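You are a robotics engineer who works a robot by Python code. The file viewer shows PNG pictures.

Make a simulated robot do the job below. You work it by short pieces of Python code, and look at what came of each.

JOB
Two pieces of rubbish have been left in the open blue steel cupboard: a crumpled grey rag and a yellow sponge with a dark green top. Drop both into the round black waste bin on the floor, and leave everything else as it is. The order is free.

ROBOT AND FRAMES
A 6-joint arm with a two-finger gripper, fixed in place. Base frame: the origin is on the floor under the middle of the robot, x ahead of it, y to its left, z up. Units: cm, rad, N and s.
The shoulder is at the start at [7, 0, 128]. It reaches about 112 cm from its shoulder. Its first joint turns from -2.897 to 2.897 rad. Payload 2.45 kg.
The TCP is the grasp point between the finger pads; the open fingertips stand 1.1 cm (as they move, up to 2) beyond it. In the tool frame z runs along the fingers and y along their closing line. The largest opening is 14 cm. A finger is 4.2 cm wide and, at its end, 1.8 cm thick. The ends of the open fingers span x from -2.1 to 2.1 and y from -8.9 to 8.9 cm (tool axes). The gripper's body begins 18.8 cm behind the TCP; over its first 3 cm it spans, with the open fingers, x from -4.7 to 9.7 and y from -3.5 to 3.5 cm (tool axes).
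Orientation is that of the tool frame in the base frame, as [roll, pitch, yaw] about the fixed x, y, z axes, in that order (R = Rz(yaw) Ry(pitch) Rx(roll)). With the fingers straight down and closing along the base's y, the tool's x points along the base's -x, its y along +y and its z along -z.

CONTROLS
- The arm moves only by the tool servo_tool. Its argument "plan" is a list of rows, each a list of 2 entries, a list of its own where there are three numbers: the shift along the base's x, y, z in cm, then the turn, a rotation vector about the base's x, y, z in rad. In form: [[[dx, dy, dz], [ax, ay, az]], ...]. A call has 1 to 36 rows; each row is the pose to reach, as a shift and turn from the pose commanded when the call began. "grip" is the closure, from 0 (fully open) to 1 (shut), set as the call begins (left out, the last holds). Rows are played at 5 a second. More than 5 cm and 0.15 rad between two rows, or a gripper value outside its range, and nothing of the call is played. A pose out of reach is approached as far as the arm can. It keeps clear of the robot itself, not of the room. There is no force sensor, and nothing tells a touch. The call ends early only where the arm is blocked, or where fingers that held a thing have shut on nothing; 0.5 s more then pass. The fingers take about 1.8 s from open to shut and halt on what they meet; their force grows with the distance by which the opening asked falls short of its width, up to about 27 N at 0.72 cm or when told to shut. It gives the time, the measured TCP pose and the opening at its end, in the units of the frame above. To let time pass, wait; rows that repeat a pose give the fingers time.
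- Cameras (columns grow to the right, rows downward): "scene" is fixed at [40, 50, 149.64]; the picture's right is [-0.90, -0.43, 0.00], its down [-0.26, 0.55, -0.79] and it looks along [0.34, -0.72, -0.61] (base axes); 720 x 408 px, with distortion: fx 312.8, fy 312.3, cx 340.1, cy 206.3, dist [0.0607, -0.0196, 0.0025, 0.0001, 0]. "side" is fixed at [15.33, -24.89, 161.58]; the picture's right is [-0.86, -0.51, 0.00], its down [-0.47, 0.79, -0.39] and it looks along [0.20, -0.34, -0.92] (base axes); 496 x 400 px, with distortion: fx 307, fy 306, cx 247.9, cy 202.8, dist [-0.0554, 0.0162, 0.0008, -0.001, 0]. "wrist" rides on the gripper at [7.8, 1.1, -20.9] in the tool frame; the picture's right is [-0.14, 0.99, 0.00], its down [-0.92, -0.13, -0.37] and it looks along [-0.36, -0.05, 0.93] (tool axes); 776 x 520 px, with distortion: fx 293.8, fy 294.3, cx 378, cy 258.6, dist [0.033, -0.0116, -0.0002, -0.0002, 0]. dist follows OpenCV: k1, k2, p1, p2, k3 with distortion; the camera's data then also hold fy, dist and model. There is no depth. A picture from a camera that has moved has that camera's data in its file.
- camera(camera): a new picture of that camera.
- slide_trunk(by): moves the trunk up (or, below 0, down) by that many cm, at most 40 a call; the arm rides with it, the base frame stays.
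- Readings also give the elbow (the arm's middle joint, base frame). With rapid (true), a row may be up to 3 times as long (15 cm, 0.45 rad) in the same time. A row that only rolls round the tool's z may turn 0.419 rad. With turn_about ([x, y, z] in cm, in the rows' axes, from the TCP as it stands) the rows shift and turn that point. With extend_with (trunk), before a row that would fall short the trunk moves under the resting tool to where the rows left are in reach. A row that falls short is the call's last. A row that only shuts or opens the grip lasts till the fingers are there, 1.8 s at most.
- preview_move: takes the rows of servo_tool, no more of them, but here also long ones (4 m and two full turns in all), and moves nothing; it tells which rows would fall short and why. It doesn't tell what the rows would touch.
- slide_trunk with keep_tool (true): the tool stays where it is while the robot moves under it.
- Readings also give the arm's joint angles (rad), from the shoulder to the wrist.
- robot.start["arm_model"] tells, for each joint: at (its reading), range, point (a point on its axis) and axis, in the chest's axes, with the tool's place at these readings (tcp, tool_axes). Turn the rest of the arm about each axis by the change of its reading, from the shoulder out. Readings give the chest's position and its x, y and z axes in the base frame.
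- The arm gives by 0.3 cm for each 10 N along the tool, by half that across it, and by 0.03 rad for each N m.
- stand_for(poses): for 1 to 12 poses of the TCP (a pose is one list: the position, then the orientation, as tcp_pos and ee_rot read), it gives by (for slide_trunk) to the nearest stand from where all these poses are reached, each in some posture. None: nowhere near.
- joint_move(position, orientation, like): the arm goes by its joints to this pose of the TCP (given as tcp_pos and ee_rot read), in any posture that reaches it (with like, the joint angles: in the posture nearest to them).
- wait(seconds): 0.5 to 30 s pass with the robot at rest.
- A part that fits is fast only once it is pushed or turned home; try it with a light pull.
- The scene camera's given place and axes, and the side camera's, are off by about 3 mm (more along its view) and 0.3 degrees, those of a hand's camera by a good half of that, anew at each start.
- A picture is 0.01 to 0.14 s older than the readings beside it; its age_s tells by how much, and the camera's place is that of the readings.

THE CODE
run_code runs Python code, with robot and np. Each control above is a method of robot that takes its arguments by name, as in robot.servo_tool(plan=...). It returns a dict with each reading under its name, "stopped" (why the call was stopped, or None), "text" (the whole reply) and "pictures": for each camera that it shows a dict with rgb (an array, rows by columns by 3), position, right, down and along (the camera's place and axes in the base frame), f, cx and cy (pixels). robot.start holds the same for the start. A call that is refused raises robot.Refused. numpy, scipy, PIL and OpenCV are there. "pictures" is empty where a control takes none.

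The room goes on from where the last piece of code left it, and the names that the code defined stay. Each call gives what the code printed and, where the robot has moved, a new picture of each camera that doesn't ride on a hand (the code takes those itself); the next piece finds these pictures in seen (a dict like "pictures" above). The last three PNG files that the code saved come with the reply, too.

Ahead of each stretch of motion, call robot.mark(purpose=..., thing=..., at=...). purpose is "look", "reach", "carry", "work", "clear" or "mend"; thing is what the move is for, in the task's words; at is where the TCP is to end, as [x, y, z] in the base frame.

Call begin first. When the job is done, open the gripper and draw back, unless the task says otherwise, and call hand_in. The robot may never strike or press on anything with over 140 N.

Request:
begin()

```text
The code runs in /workdir/runs/start0.
time_s: 0.0
tcp_pos: [-1.24, -49.26, 101.47]
ee_rot: [-3.139, 0.0, -3.142]
finger_gap: 14.02
joint angles: [1.735, 0.517, 0.0, 1.991, 0.0, 0.632, -1.735]
elbow: [3.25, -23.59, 161.95]
trunk travel left (down, up): [-9.0, 14.0]
chest position: [4.0, -0.0, 127.94]
chest axes: [[1.0, -0.0002, 0.0], [0.0002, 1.0, 0.0], [0.0, 0.0, 1.0]]
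at 0 s; pictures: scene, side
```

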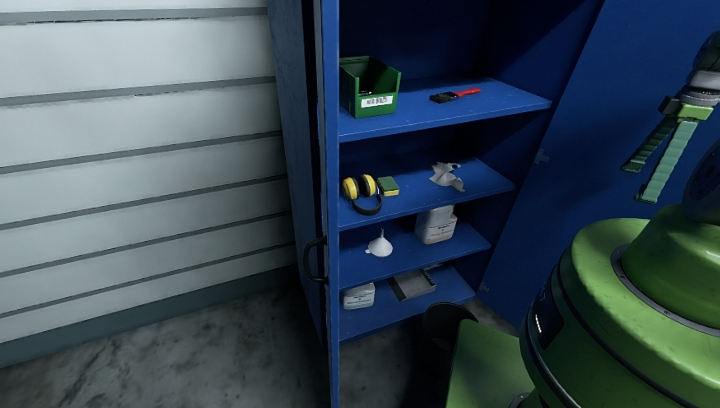

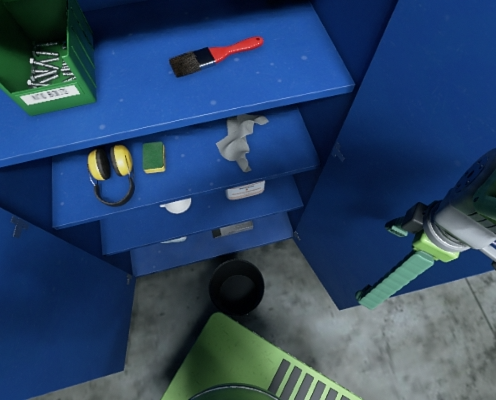

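```python
import cv2, json
from PIL import Image
print({k:(v if k!='pictures' else list(v)) for k,v in robot.start.items()})
P={}
for c in ['scene','side','wrist']:
    r=robot.camera(camera=c)
    P[c]=r['pictures'][c]
    print(c,{k:v for k,v in P[c].items() if k!='rgb'})
    im=Image.fromarray(np.array(P[c]['rgb']).astype(np.uint8))
    im.resize((im.width*2,im.height*2),Image.LANCZOS).save(c+'0.png')
```

```text
{'stopped': None, 'text': 'time_s: 0.0\ntcp_pos: [-1.24, -49.26, 101.47]\nee_rot: [-3.139, 0.0, -3.142]\nfinger_gap: 14.02\njoint angles: [1.735, 0.517, 0.0, 1.991, 0.0, 0.632, -1.735]\nelbow: [3.25, -23.59, 161.95]\ntrunk travel left (down, up): [-9.0, 14.0]\nchest position: [4.0, -0.0, 127.94]\nchest axes: [[1.0, -0.0002, 0.0], [0.0002, 1.0, 0.0], [0.0, 0.0, 1.0]]', 'time_s': 0.0, 'tcp_pos': [-1.24, -49.26, 101.47], 'ee_rot': [-3.139, 0.0, -3.142], 'finger_gap': 14.02, 'joint angles': [1.735, 0.517, 0.0, 1.991, 0.0, 0.632, -1.735], 'elbow': [3.25, -23.59, 161.95], 'trunk travel left (down, up)': [-9.0, 14.0], 'chest position': [4.0, -0.0, 127.94], 'chest axes': [[1.0, -0.0002, 0.0], [0.0002, 1.0, 0.0], [0.0, 0.0, 1.0]], 'pictures': ['scene', 'wrist', 'side'], 'arm_model': {'at': [1.73486, 0.51749, 0.0, 1.99194, -0.00017, 0.63216, -1.73451], 'range': [[-2.86234, 2.86234], [-1.46608, 2.05949], [0.0, 0.0], [0.03491, 2.56563], [-2.86234, 2.86234], [-2.00713, 2.00713], [-3.00197, 3.00197]], 'point': [[3.0, 0.0, -17.5], [3.0, 0.0, 0.0], [1.99, -6.09, 10.85], [-0.93, -23.74, 34.17], [-2.64, -34.09, 26.63], [-5.16, -49.31, 5.56], [-5.16, -49.31, -1.44]], 'axis': [[0.0, 0.0, -1.0], [0.9866, -0.1633, 0.0], [0.0, 0.0, 0.0], [0.9866, -0.1633, 0.0], [-0.0965, -0.583, -0.8067], [0.9866, -0.1632, -0.0001], [-0.0001, 0.0, -1.0]], 'slides': [False, False, False, False, False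, False, False], 'tcp': [-5.16, -49.31, -26.44], 'tool_axes': [[-1.0, 0.0002, 0.0001], [0.0002, 1.0, 0.0], [-0.0001, 0.0, -1.0]]}}
scene {'position': array([ 40.  ,  50.  , 149.64]), 'right': array([-0.9041, -0.4273,  0.    ]), 'down': array([-0.2614,  0.5531, -0.791 ]), 'along': array([ 0.338 , -0.7152, -0.6118]), 'f': 312.8, 'cx': 340.1, 'cy': 206.3, 'fy': 312.3, 'dist': array([ 0.0607, -0.0196,  0.0025,  0.0001,  0.    ]), 'model': 'radial', 'age_s': 0.088}
side {'position': array([ 15.33, -24.89, 161.58]), 'right': array([-0.862 , -0.5069,  0.    ]), 'down': array([-0.4666,  0.7935, -0.3907]), 'along': array([ 0.198 , -0.3368, -0.9205]), 'f': 307.0, 'cx': 247.9, 'cy': 202.8, 'fy': 306.0, 'dist': array([-0.0554,  0.0162,  0.0008, -0.001 ,  0.    ]), 'model': 'radial', 'age_s': 0.101}
wrist {'position': array([ -9.  , -48.34, 122.58]), 'right': array([ 0.1377,  0.9904, -0.0018]), 'down': array([ 0.9206, -0.1273,  0.3691]), 'along': array([ 0.3653, -0.0525, -0.9294]), 'f': 293.8, 'cx': 378.0, 'cy': 258.6, 'fy': 294.3, 'dist': array([ 0.033 , -0.0116, -0.0002, -0.0002,  0.    ]), 'model': 'radial', 'age_s': 0.107}
at 0 s; pictures: scene0.png, side0.png, wrist0.png
```

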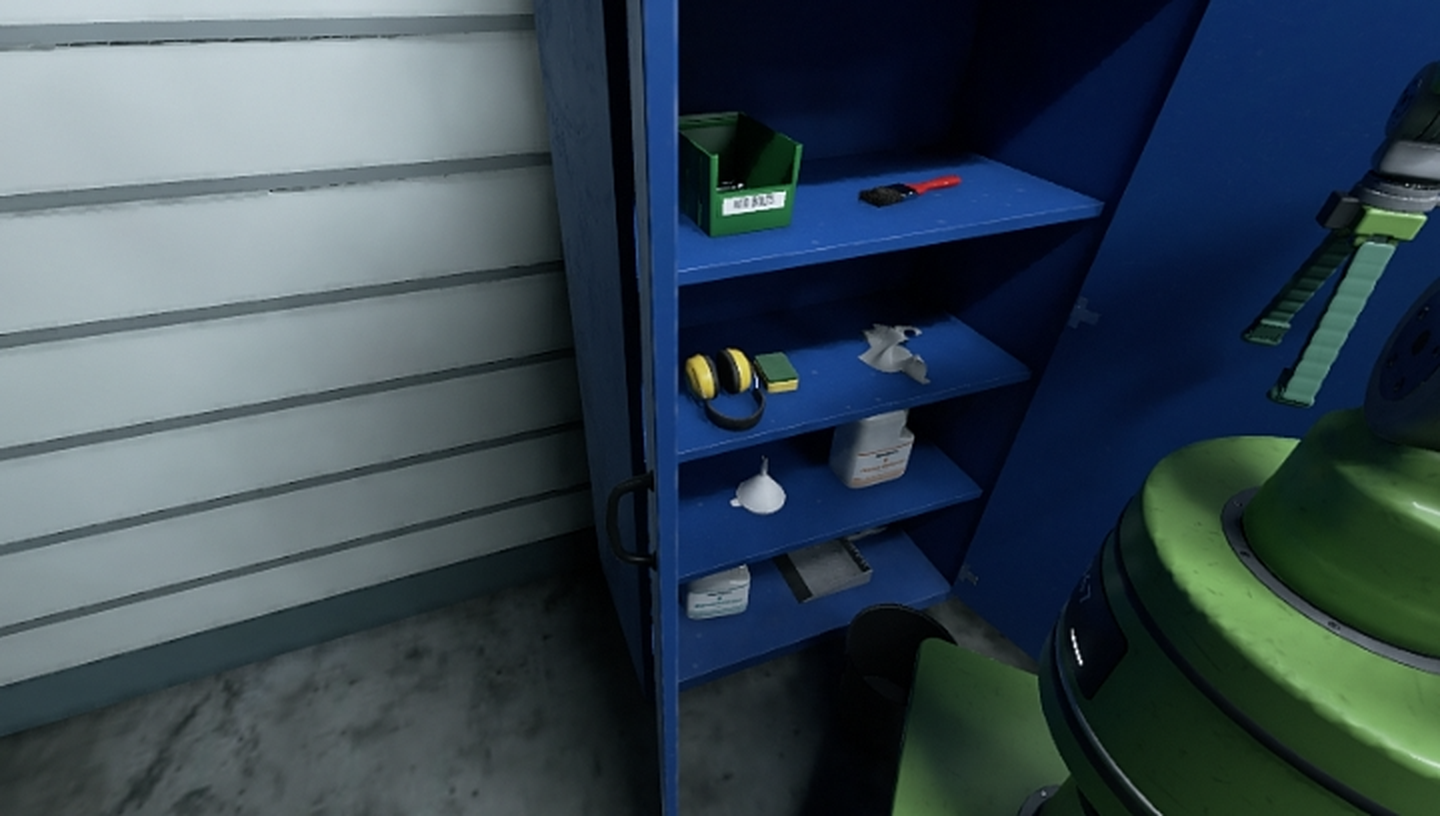

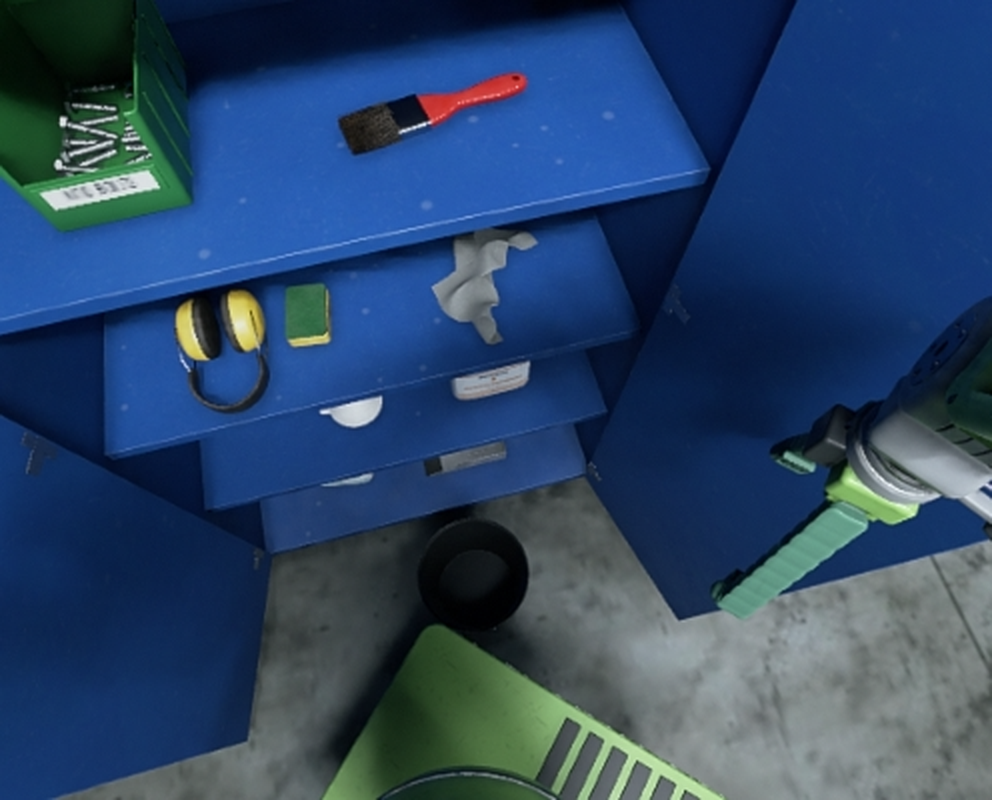

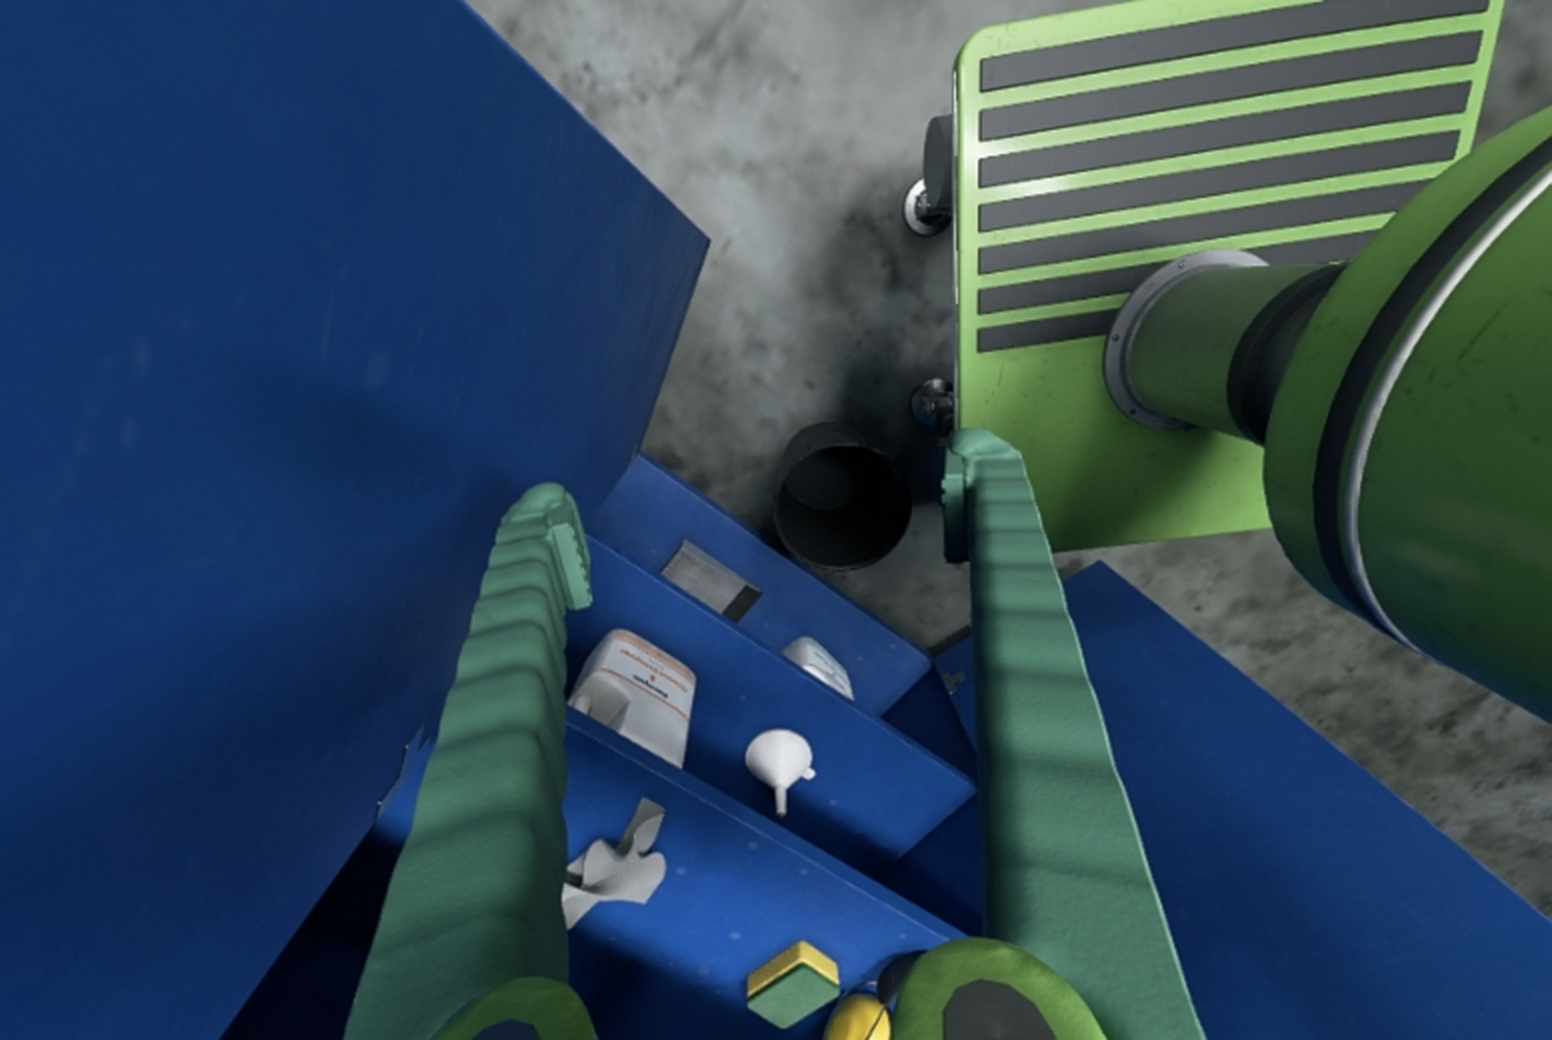

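```python
from PIL import ImageDraw
from scipy.spatial.transform import Rotation as Rot
np.set_printoptions(precision=2,suppress=True,linewidth=150)
def K(p): return np.array([[p['f'],0,p['cx']],[0,p['fy'],p['cy']],[0,0,1.]])
def ray(p,u,v):
    xy=cv2.undistortPoints(np.array([[[u,v]]],float),K(p),np.array(p['dist'],float))[0,0]
    d=xy[0]*np.array(p['right'])+xy[1]*np.array(p['down'])+np.array(p['along'])
    return np.array(p['position'],float),d/np.linalg.norm(d)
def proj(p,X):
    X=np.atleast_2d(np.array(X,float))-p['position']
    C=np.stack([X@p['right'],X@p['down'],X@p['along']],1)
    return cv2.projectPoints(C,np.zeros(3),np.zeros(3),K(p),np.array(p['dist'],float))[0][:,0]
def onz(p,u,v,z):
    o,d=ray(p,u,v); return o+d*(z-o[2])/d[2]
def tri(*obs):
    A=np.zeros((3,3));b=np.zeros(3);rs=[]
    for p,u,v in obs:
        o,d=ray(p,u,v);M=np.eye(3)-np.outer(d,d);A+=M;b+=M@o;rs.append((o,M))
    X=np.linalg.solve(A,b)
    return X,np.array([np.linalg.norm(M@(X-o)) for o,M in rs])
def crop(p,box,s,name,gamma=1.0,step=10,pts=None):
    a=np.array(p['rgb']).astype(float)/255
    im=Image.fromarray((a**gamma*255).astype(np.uint8)).crop(box)
    im=im.resize((im.width*s,im.height*s),Image.BICUBIC)
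    d=ImageDraw.Draw(im)
    for u in range((box[0]//step+1)*step,box[2],step):
        x=(u-box[0]+.5)*s; d.line([(x,0),(x,8)],fill='yellow'); d.text((x+2,8),str(u),fill='yellow')
    for v in range((box[1]//step+1)*step,box[3],step):
        y=(v-box[1]+.5)*s; d.line([(0,y),(8,y)],fill='yellow'); d.text((10,y-4),str(v),fill='yellow')
    if pts is not None:
        for u,v in proj(p,pts):
            x=(u-box[0]+.5)*s;y=(v-box[1]+.5)*s
            d.ellipse([x-2,y-2,x+2,y+2],fill='red')
    im.save(name)
crop(P['scene'],(335,150,485,225),9,'a.png',0.8)
crop(P['side'],(80,105,280,215),7,'b.png',0.8)
crop(P['wrist'],(270,385,460,520),7,'c.png',0.8)
```

```text
at 0 s; pictures: a.png, b.png, c.png
```

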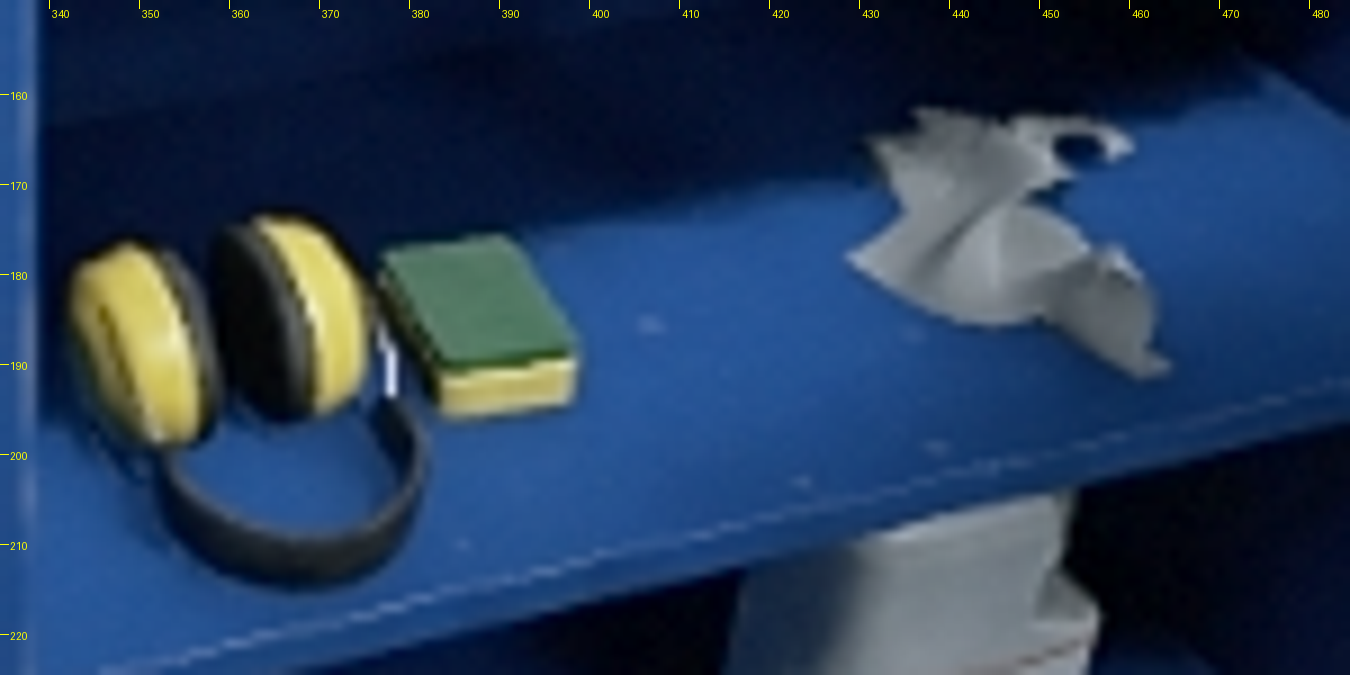

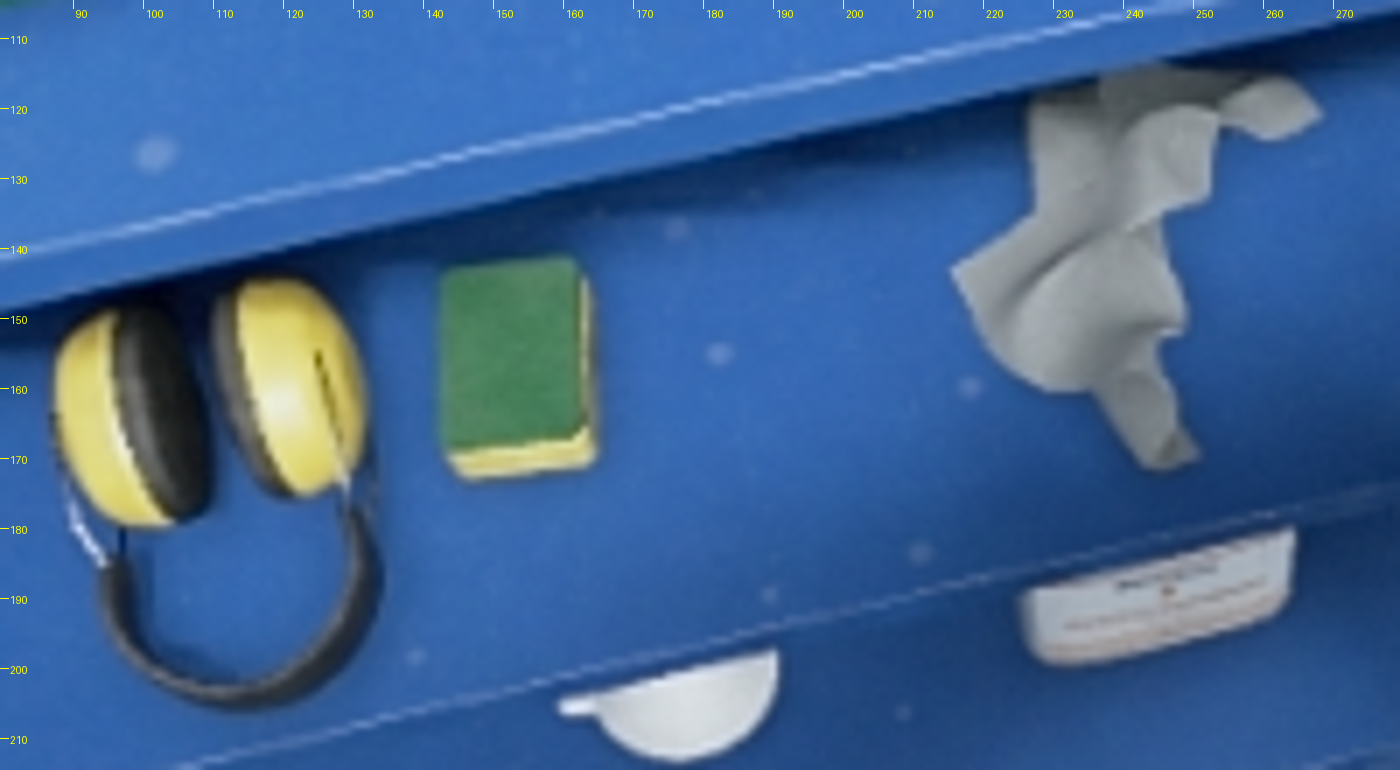

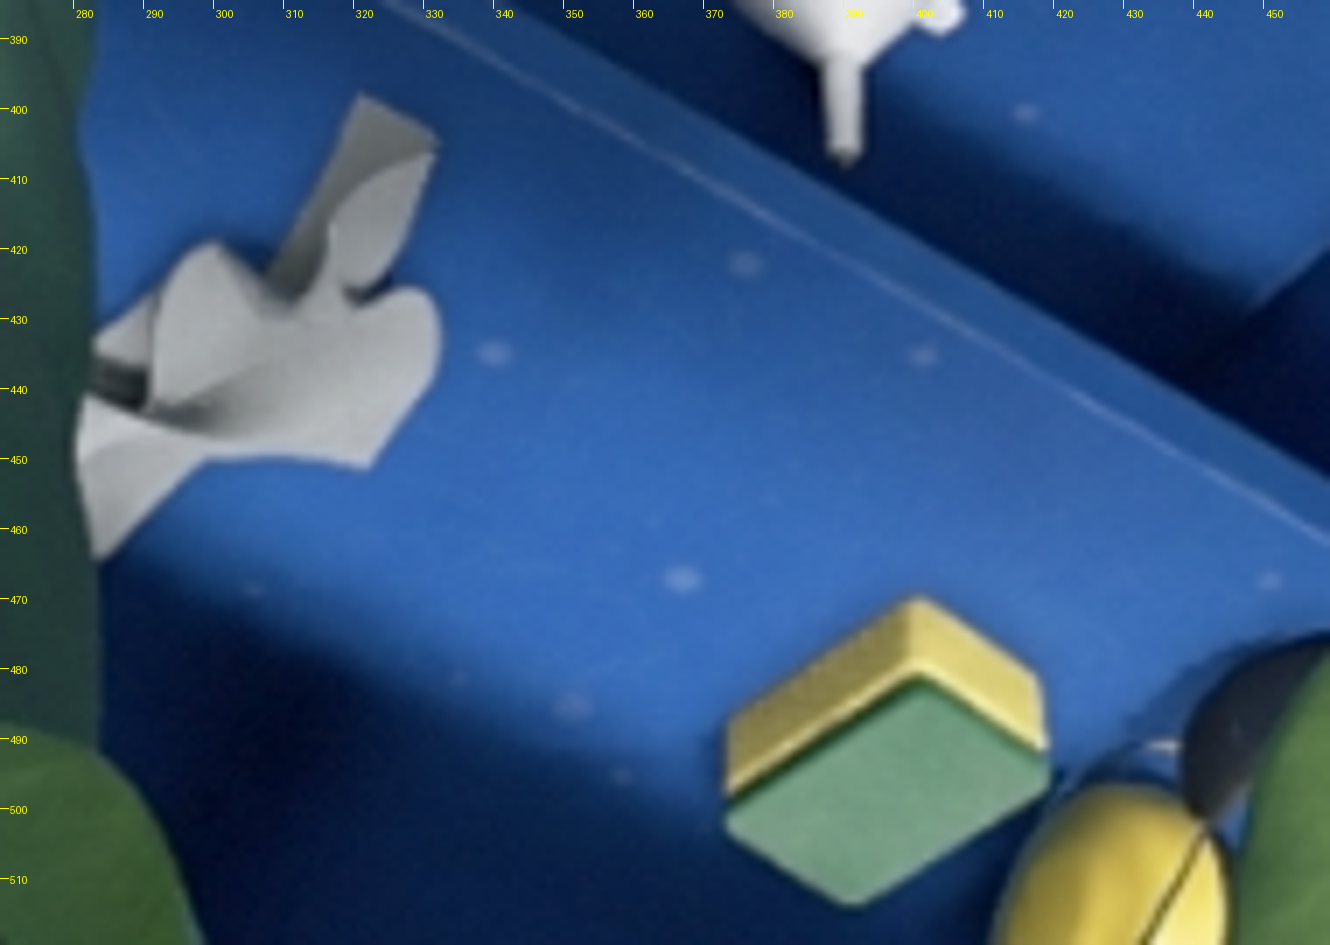

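```python
S,D,W=P['scene'],P['side'],P['wrist']
def a(x,y): return (S,335+x/9-.5,150+y/9-.5)
def b(x,y): return (D,80+x/7-.5,105+y/7-.5)
def c(x,y): return (W,270+x/7-.5,385+y/7-.5)
pts={
'spot1':[a(650,324),b(719,353),c(682,579)],
'spot2':[a(914,334),b(970,386),c(493,353)],
'spot3':[a(803,482),b(769,594),c(923,356)],
'spot4':[a(936,447),b(920,552),c(745,264)],
'spot5':[a(463,545),b(416,656),c(1270,581)],
'sp_FR':[a(578,347),b(583,432),c(921,684)],
'sp_FL':[a(440,364),b(441,446),c(1052,774)],
'sp_BL':[a(380,250),b(440,268),c(851,911)],
'sp_BR':[a(506,233),b(577,256),c(722,824)],
'sp_FRb':[a(575,403),b(598,465),c(920,594)],
'sp_FLb':[a(442,419),b(460,481),c(1040,678)],
'rag_left':[a(846,258),b(950,269),c(371,469)],
'rag_front':[a(1171,369),b(1200,457),c(361,92)],
'rag_backleft':[a(866,138),b(1030,97),c(97,562)],
'rag_backright':[a(1135,147),b(1324,116)],
}
X={}
for k,v in pts.items():
    X[k],e=tri(*v);print(k,X[k],e)
def s2(x,y): return (S,x/2-.25,y/2-.25)
def d2(x,y): return (D,x/2-.25,y/2-.25)
def w2(x,y): return (W,x/2-.25,y/2-.25)
pts={'top_FR':[s2(1103,203),d2(708,168)],'top_FRb':[s2(1099,216),d2(704,183)],'mid_FR':[s2(1030,372),d2(639,330)],'low_FR':[s2(982,491),d2(606,410)],
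'low_FL':[d2(205,507),w2(976,790)],'bot_FL':[d2(268,552),w2(933,661)],'bot_FR':[d2(586,472),w2(638,456),s2(950,590)],
'doorR_bot':[d2(679,620),w2(710,239)],'doorL_bot':[d2(248,741),w2(1100,561)],'brush':[s2(960,180),d2(526,82)]}
for k,v in pts.items():
    X[k],e=tri(*v);print(k,X[k],e)
crop(P['scene'],(405,285,505,385),9,'a.png',0.45)
crop(P['side'],(190,240,290,340),9,'b.png',0.5)
crop(P['wrist'],(375,195,485,305),9,'c.png',0.5)
```

```text
spot1 [ 61.19 -60.57  75.83] [0.47 0.49 0.25]
spot2 [ 50.02 -64.95  75.84] [0.44 0.45 0.24]
spot3 [ 51.93 -51.42  75.9 ] [0.42 0.47 0.26]
spot4 [ 47.31 -56.52  75.85] [0.42 0.43 0.21]
spot5 [ 63.72 -41.06  75.88] [0.4  0.5  0.26]
sp_FR [ 62.6  -52.92  78.81] [0.53 0.54 0.21]
sp_FL [ 67.69 -49.15  78.75] [0.53 0.53 0.21]
sp_BL [ 73.29 -56.48  79.06] [0.38 0.46 0.24]
sp_BR [ 68.33 -60.23  79.03] [0.55 0.53 0.22]
sp_FRb [ 62.41 -52.73  76.1 ] [0.39 0.47 0.21]
sp_FLb [ 67.41 -49.05  75.99] [0.44 0.57 0.31]
rag_left [ 54.26 -69.75  76.08] [0.44 0.42 0.21]
rag_front [ 38.97 -67.02  75.8 ] [0.5  0.38 0.23]
rag_backleft [ 55.64 -79.08  77.39] [0.45 0.16 0.3 ]
rag_backright [ 43.43 -86.2   76.29] [0.41 0.41]
top_FR [ 20.9  -79.97 110.79] [0.26 0.26]
top_FRb [ 20.67 -80.04 108.54] [0.26 0.26]
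mid_FR [ 21.08 -79.48  75.98] [0.36 0.36]
low_FR [ 20.88 -80.13  41.11] [0.25 0.25]
low_FL [ 81.14 -20.46  40.5 ] [0.38 0.38]
bot_FL [ 78.49 -18.4    5.5 ] [0.36 0.36]
bot_FR [ 19.43 -76.82   7.58] [0.68 0.27 0.44]
doorR_bot [-17.34 -55.45   7.95] [0.29 0.29]
doorL_bot [55.35 17.07  8.13] [0.79 0.79]
brush [ 44.18 -80.56 111.65] [0.24 0.24]
at 0 s; pictures: a.png, b.png, c.png
```

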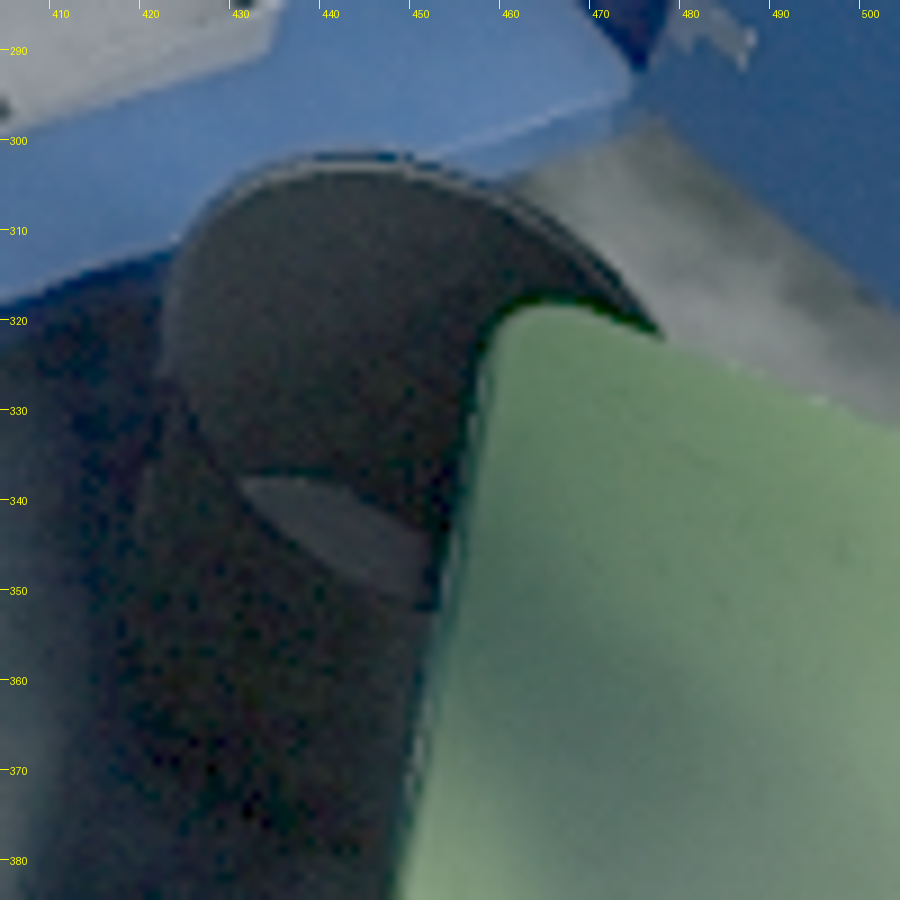

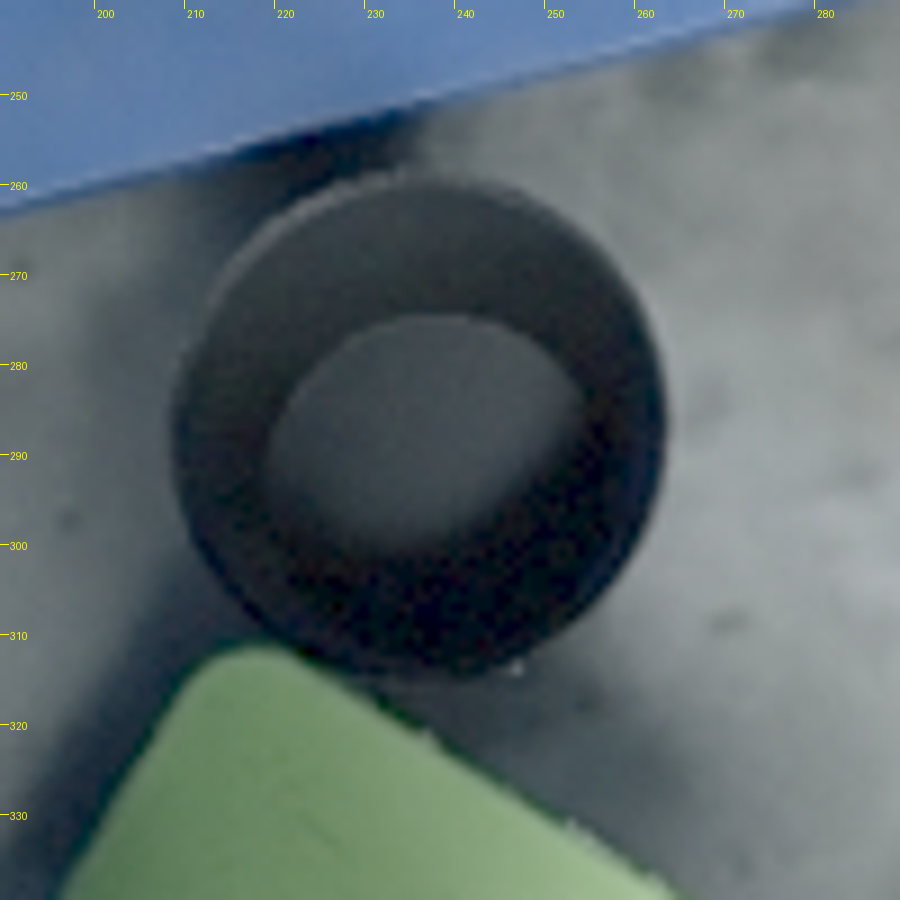

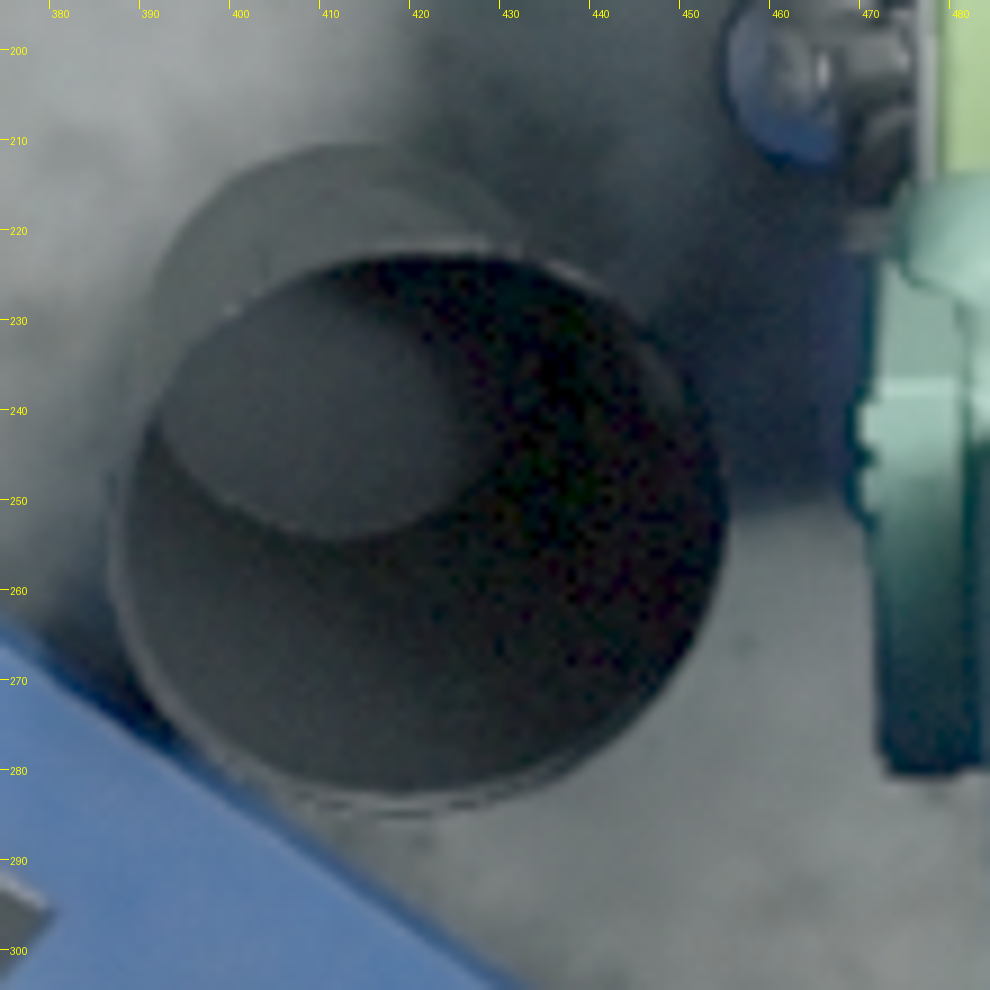

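```python
from scipy.optimize import least_squares
rim=[(S,405+x/9-.5,285+y/9-.5) for x,y in [(350,150),(240,175),(172,260),(160,340),(500,185),(600,250),(660,330)]]
rim+=[(D,190+x/9-.5,240+y/9-.5) for x,y in [(420,168),(280,210),(200,310),(168,430),(200,555),(270,635),(540,650),(630,560),(668,420),(625,280),(530,195)]]
rim+=[(W,375+x/9-.5,195+y/9-.5) for x,y in [(440,238),(230,305),(108,540),(160,710),(280,795),(400,818),(560,778),(680,660),(730,510),(680,360),(570,265)]]
def res(q):
    return [np.linalg.norm(onz(p,u,v,q[2])[:2]-q[:2])-q[3] for p,u,v in rim]
r=least_squares(res,[35,-40,28,12]);print('bin',r.x,np.abs(r.fun).max()); BIN=r.x
zs=75.85
for o in [a(100,672),a(1340,383),b(180,768),b(1390,483),c(400,5),c(1325,540)]: print('front edge',onz(*o,zs))
for o in [b(0,251),b(1180,3)]: print('upper edge top',onz(*o,110.8))
for o in [b(0,307),b(1390,12)]: print('upper edge bot',onz(*o,108.5))
for o in [d2(105,455),d2(105,320),d2(598,220),d2(639,330)]: print('shelf',onz(*o,zs))
print('ear', tri(a(390,398),b(355,503)), tri(a(378,310),b(343,470)))
for o in [b(368,400),b(362,470),b(350,330),b(290,277)]: print('earcup',onz(*o,79.3))
for o in [b(384,570),b(360,650),b(300,700),b(230,712),b(372,510)]: print('band',onz(*o,76.5),onz(*o,79))
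print('base corner',tri(s2(925,640),d2(433,625)))
print(tri(a(575,403),b(598,465)),tri(b(598,465),c(920,594)),tri(a(575,403),c(920,594)))
print('rag ridge',tri(a(1003,203),b(1100,238),c(152,405)))
print('rag ridge2',tri(a(1090,255),b(1130,365),c(330,232)))
print('rag r',tri(a(1000,125),b(1150,110),c(86,395)))
```

```text
bin [ 29.22 -38.58  26.88  12.04] 0.5638308688616593
front edge [ 74.49 -27.62  75.85]
front edge [ 32.38 -69.7   75.85]
front edge [ 68.98 -31.22  75.85]
front edge [ 30.66 -69.82  75.85]
front edge [ 35.53 -65.24  75.85]
front edge [ 61.86 -39.42  75.85]
upper edge top [ 62.26 -38.15 110.8 ]
upper edge top [ 37.54 -62.75 110.8 ]
upper edge bot [ 62.99 -37.26 108.5 ]
upper edge bot [ 32.72 -67.5  108.5 ]
shelf [ 80.15 -19.78  75.85]
shelf [ 97.22 -36.94  75.85]
shelf [ 36.42 -96.04  75.85]
shelf [ 20.74 -79.41  75.85]
ear (array([ 68.36, -44.35,  80.03]), array([0.38, 0.38])) (array([ 68.67, -44.76,  83.4 ]), array([1.26, 1.26]))
earcup [ 71.2  -48.77  79.3 ]
earcup [ 69.16 -45.85  79.3 ]
earcup [ 74.26 -51.23  79.3 ]
earcup [ 78.52 -52.08  79.3 ]
band [ 66.91 -43.09  76.5 ] [ 65.39 -42.55  79.  ]
band [ 65.35 -39.48  76.5 ] [ 63.88 -39.05  79.  ]
band [ 66.11 -36.28  76.5 ] [ 64.62 -35.95  79.  ]
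band [ 68.4  -34.29  76.5 ] [ 66.84 -34.01  79.  ]
band [ 69.29 -45.18  76.5 ] [ 67.7  -44.59  79.  ]
base corner (array([ 28.25, -24.89,  51.25]), array([0.52, 0.52]))
(array([ 62.26, -52.34,  76.48]), array([0.38, 0.38])) (array([ 62.21, -52.66,  76.04]), array([0.3, 0.3])) (array([ 62.66, -53.02,  76.07]), array([0.16, 0.16]))
rag ridge (array([ 48.26, -74.53,  77.83]), array([0.6 , 0.99, 0.66]))
rag ridge2 (array([ 43.16, -68.62,  78.4 ]), array([1.72, 0.67, 1.36]))
rag r (array([ 49.26, -79.16,  78.54]), array([1.41, 1.09, 2.39]))
at 0 s; pictures: none, as the robot has not moved
```

```python
from scipy.spatial.transform import Slerp, RotationSpline
from scipy.interpolate import CubicSpline, PchipInterpolator
def ori(yaw,pitch):
    y,p=np.radians([yaw,pitch])
    z=np.array([np.cos(y)*np.cos(p),np.sin(y)*np.cos(p),-np.sin(p)]); yy=np.array([-np.sin(y),np.cos(y),0])
    return Rot.from_matrix(np.stack([np.cross(yy,z),yy,z],1))
cmd=[np.array(robot.start['tcp_pos']),Rot.from_euler('xyz',robot.start['ee_rot'])]
def path(wps,start=None,v=4.2,w=0.125,blend=0.0,acc=3.0):
    """polyline through wps with rounded corners (blend, in rows), eased at both ends"""
    st=start or cmd
    ps=np.array([st[0]]+[np.array(p,float) for p,_ in wps]); rs=Rot.concatenate([st[1]]+[r for _,r in wps])
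    seg=[max(np.linalg.norm(ps[i+1]-ps[i])/v,(rs[i+1]*rs[i].inv()).magnitude()/w,1e-3) for i in range(len(ps)-1)]
    s=np.r_[0,np.cumsum(seg)];L=s[-1];sl=Slerp(s,rs)
    def at(u):
        h=min(blend,u,L-u); us=np.clip(u+np.linspace(-h,h,21),0,L)
        return np.array([np.interp(us,s,ps[:,k]).mean() for k in range(3)]),sl(us).mean()
    ta=acc if L>=acc else np.sqrt(L*acc); T=L+acc if L>=acc else 2*ta
    N=int(np.ceil(T)); tt=np.linspace(0,T,2001); vel=np.minimum(1,np.minimum(tt,T-tt)/ta); cum=np.cumsum(vel);cum=cum/cum[-1]*L
    return [at(min(L,np.interp(T*(i+1)/N,tt,cum))) for i in range(N)]
def rows(poses,start=None):
    st=start or cmd
    return [[[float(x) for x in p-st[0]],[float(x) for x in (r*st[1].inv()).as_rotvec()]] for p,r in poses]
def go(poses,**kw):
    r=robot.servo_tool(plan=rows(poses),**kw)
    print(r['text'])
    if r['stopped'] is None and np.linalg.norm(np.array(r['tcp_pos'])-poses[-1][0])<1: cmd[0],cmd[1]=poses[-1][0].copy(),poses[-1][1]
    else: cmd[0],cmd[1]=np.array(r['tcp_pos']),Rot.from_euler('xyz',r['ee_rot']); print('SHORT',r['stopped'])
    return r
AM=robot.start['arm_model']; CH=np.array(robot.start['chest position'])
def fk(q):
    R=np.eye(3);t=np.zeros(3);J=[]
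    for i in range(7):
        p=np.array(AM['point'][i]);ax=np.array(AM['axis'][i]);J.append(R@p+t+CH)
        Ri=Rot.from_rotvec(ax*(q[i]-AM['at'][i])).as_matrix()
        t=t+R@(p-Ri@p);R=R@Ri
    return R@np.array(AM['tcp'])+t+CH,Rot.from_matrix(R@np.array(AM['tool_axes']).T),J
def ik(p,r,q0):
    def f(q):
        a_,b_,_=fk(q);return np.r_[a_-p,30*(b_*r.inv()).as_rotvec(),q[2]]
    return least_squares(f,q0).x
nn=np.array([1,-1,0])/2**.5; tt_=np.array([1,1,0])/2**.5
def report(poses,q):
    for p,r in poses:
        q=ik(p,r,q);_,_,J=fk(q)
        pts=np.r_[np.linspace(J[3],J[4],8),np.linspace(J[4],J[5],15),np.linspace(J[5],p,20)]
        dup=np.hypot(np.maximum(71.1-pts@nn,0),np.maximum(np.abs(pts[:,2]-109.6)-1.2,0)).min()
        print(p,'q',q,'wrist',J[5],'axis-to-upper-shelf %.1f'%dup)
    return q
for o in [b(1035,215),b(1165,215),b(1030,100),b(1215,120),b(1212,200),b(1185,320),b(1000,365),b(1090,390),b(950,269)]: print(onz(*o,76.8))
Rr=ori(-58,45); Gr=np.array([48.0,-74.3,79.0])
pre=Gr-12*Rr.apply([0,0,1])
pp=path([(pre,Rr)])
q=report(pp+[(Gr,Rr)],np.array(AM['at']))
print(robot.preview_move(plan=rows(pp+[(Gr,Rr),(np.array([35,-52,86.]),Rr),(np.array([29.2,-38.6,70]),ori(-58,80)),(np.array([29.2,-38.6,42]),ori(-58,90)),(np.array([29.2,-38.6,37]),ori(-58,90))]))['text'])
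crop(W,(230,200,530,330),5,'a.png',0.8)
crop(S,(610,70,720,215),7,'b.png',0.7)
crop(D,(345,180,496,320),7,'c.png',0.7)
```

```text
[ 51.85 -73.55  76.8 ]
[ 46.53 -76.68  76.8 ]
[ 55.66 -79.19  76.8 ]
[ 47.28 -82.71  76.8 ]
[ 45.04 -78.56  76.8 ]
[ 42.74 -72.08  76.8 ]
[ 48.82 -65.68  76.8 ]
[ 44.57 -66.63  76.8 ]
[ 53.67 -68.94  76.8 ]
[ -0.62 -49.51 101.27] q [ 1.73  0.52 -0.    2.    0.02  0.62 -1.73] wrist [ -0.94 -49.25 133.27] axis-to-upper-shelf 36.6
[  1.25 -50.25 100.69] q [ 1.71  0.53  0.    2.    0.08  0.59 -1.72] wrist [ -0.01 -49.43 132.66] axis-to-upper-shelf 35.0
[  4.35 -51.49  99.72] q [ 1.68  0.55 -0.    2.    0.18  0.55 -1.71] wrist [  1.6  -49.66 131.55] axis-to-upper-shelf 32.3
[  8.08 -52.98  98.56] q [ 1.64  0.58  0.    2.    0.31  0.49 -1.71] wrist [  3.63 -49.82 130.09] axis-to-upper-shelf 29.2
[ 11.82 -54.47  97.39] q [ 1.59  0.61 -0.    2.01  0.48  0.43 -1.74] wrist [  5.8  -49.86 128.48] axis-to-upper-shelf 26.1
[ 15.55 -55.95  96.22] q [ 1.55  0.65 -0.    2.01  0.69  0.36 -1.82] wrist [  8.12 -49.8  126.73] axis-to-upper-shelf 23.3
[ 19.28 -57.44  95.06] q [ 1.5   0.68  0.    2.01  0.98  0.31 -1.97] wrist [ 10.6  -49.65 124.86] axis-to-upper-shelf 20.6
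[ 23.01 -58.93  93.89] q [ 1.44  0.73 -0.    2.    1.34  0.28 -2.2 ] wrist [ 13.27 -49.43 122.85] axis-to-upper-shelf 18.1
[ 26.74 -60.42  92.72] q [ 1.39  0.77 -0.    1.98  1.76  0.27 -2.48] wrist [ 16.12 -49.17 120.73] axis-to-upper-shelf 15.9
[ 30.48 -61.91  91.56] q [ 1.33  0.83 -0.    1.96  2.15  0.3  -2.73] wrist [ 19.18 -48.88 118.51] axis-to-upper-shelf 13.9
[ 34.21 -63.4   90.39] q [ 1.26  0.88  0.    1.93  2.46  0.34 -2.9 ] wrist [ 22.45 -48.58 116.2 ] axis-to-upper-shelf 12.3
[ 37.94 -64.89  89.22] q [ 1.2   0.95 -0.    1.88  2.71  0.39 -3.01] wrist [ 25.92 -48.29 113.8 ] axis-to-upper-shelf 11.0
[ 41.03 -66.12  88.26] q [ 1.14  1.   -0.    1.83  2.88  0.44 -3.06] wrist [ 28.97 -48.07 111.76] axis-to-upper-shelf 10.1
[ 42.89 -66.86  87.68] q [ 1.11  1.03  0.    1.79  2.98  0.46 -3.08] wrist [ 30.87 -47.95 110.52] axis-to-upper-shelf 9.6
[ 43.5  -67.1   87.49] q [ 1.1   1.05  0.    1.78  3.01  0.47 -3.08] wrist [ 31.51 -47.91 110.11] axis-to-upper-shelf 9.5
[ 48.  -74.3  79. ] q [ 1.09  1.33  0.    1.34  2.97  0.32 -3.03] wrist [ 36.01 -55.11 101.63] axis-to-upper-shelf 9.0
would fall short: row 14, 15, 16, 17, 18, 19, 20 (row 14: joint 4, 6 at its end (1 is at the shoulder); short by 1.2 cm and 0.035 rad; another posture of the arm reaches the last pose; with extend_with the robot looks for a place from which the rows are in reach)
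at 0 s; pictures: scene, side, a.png, b.png, c.png
```

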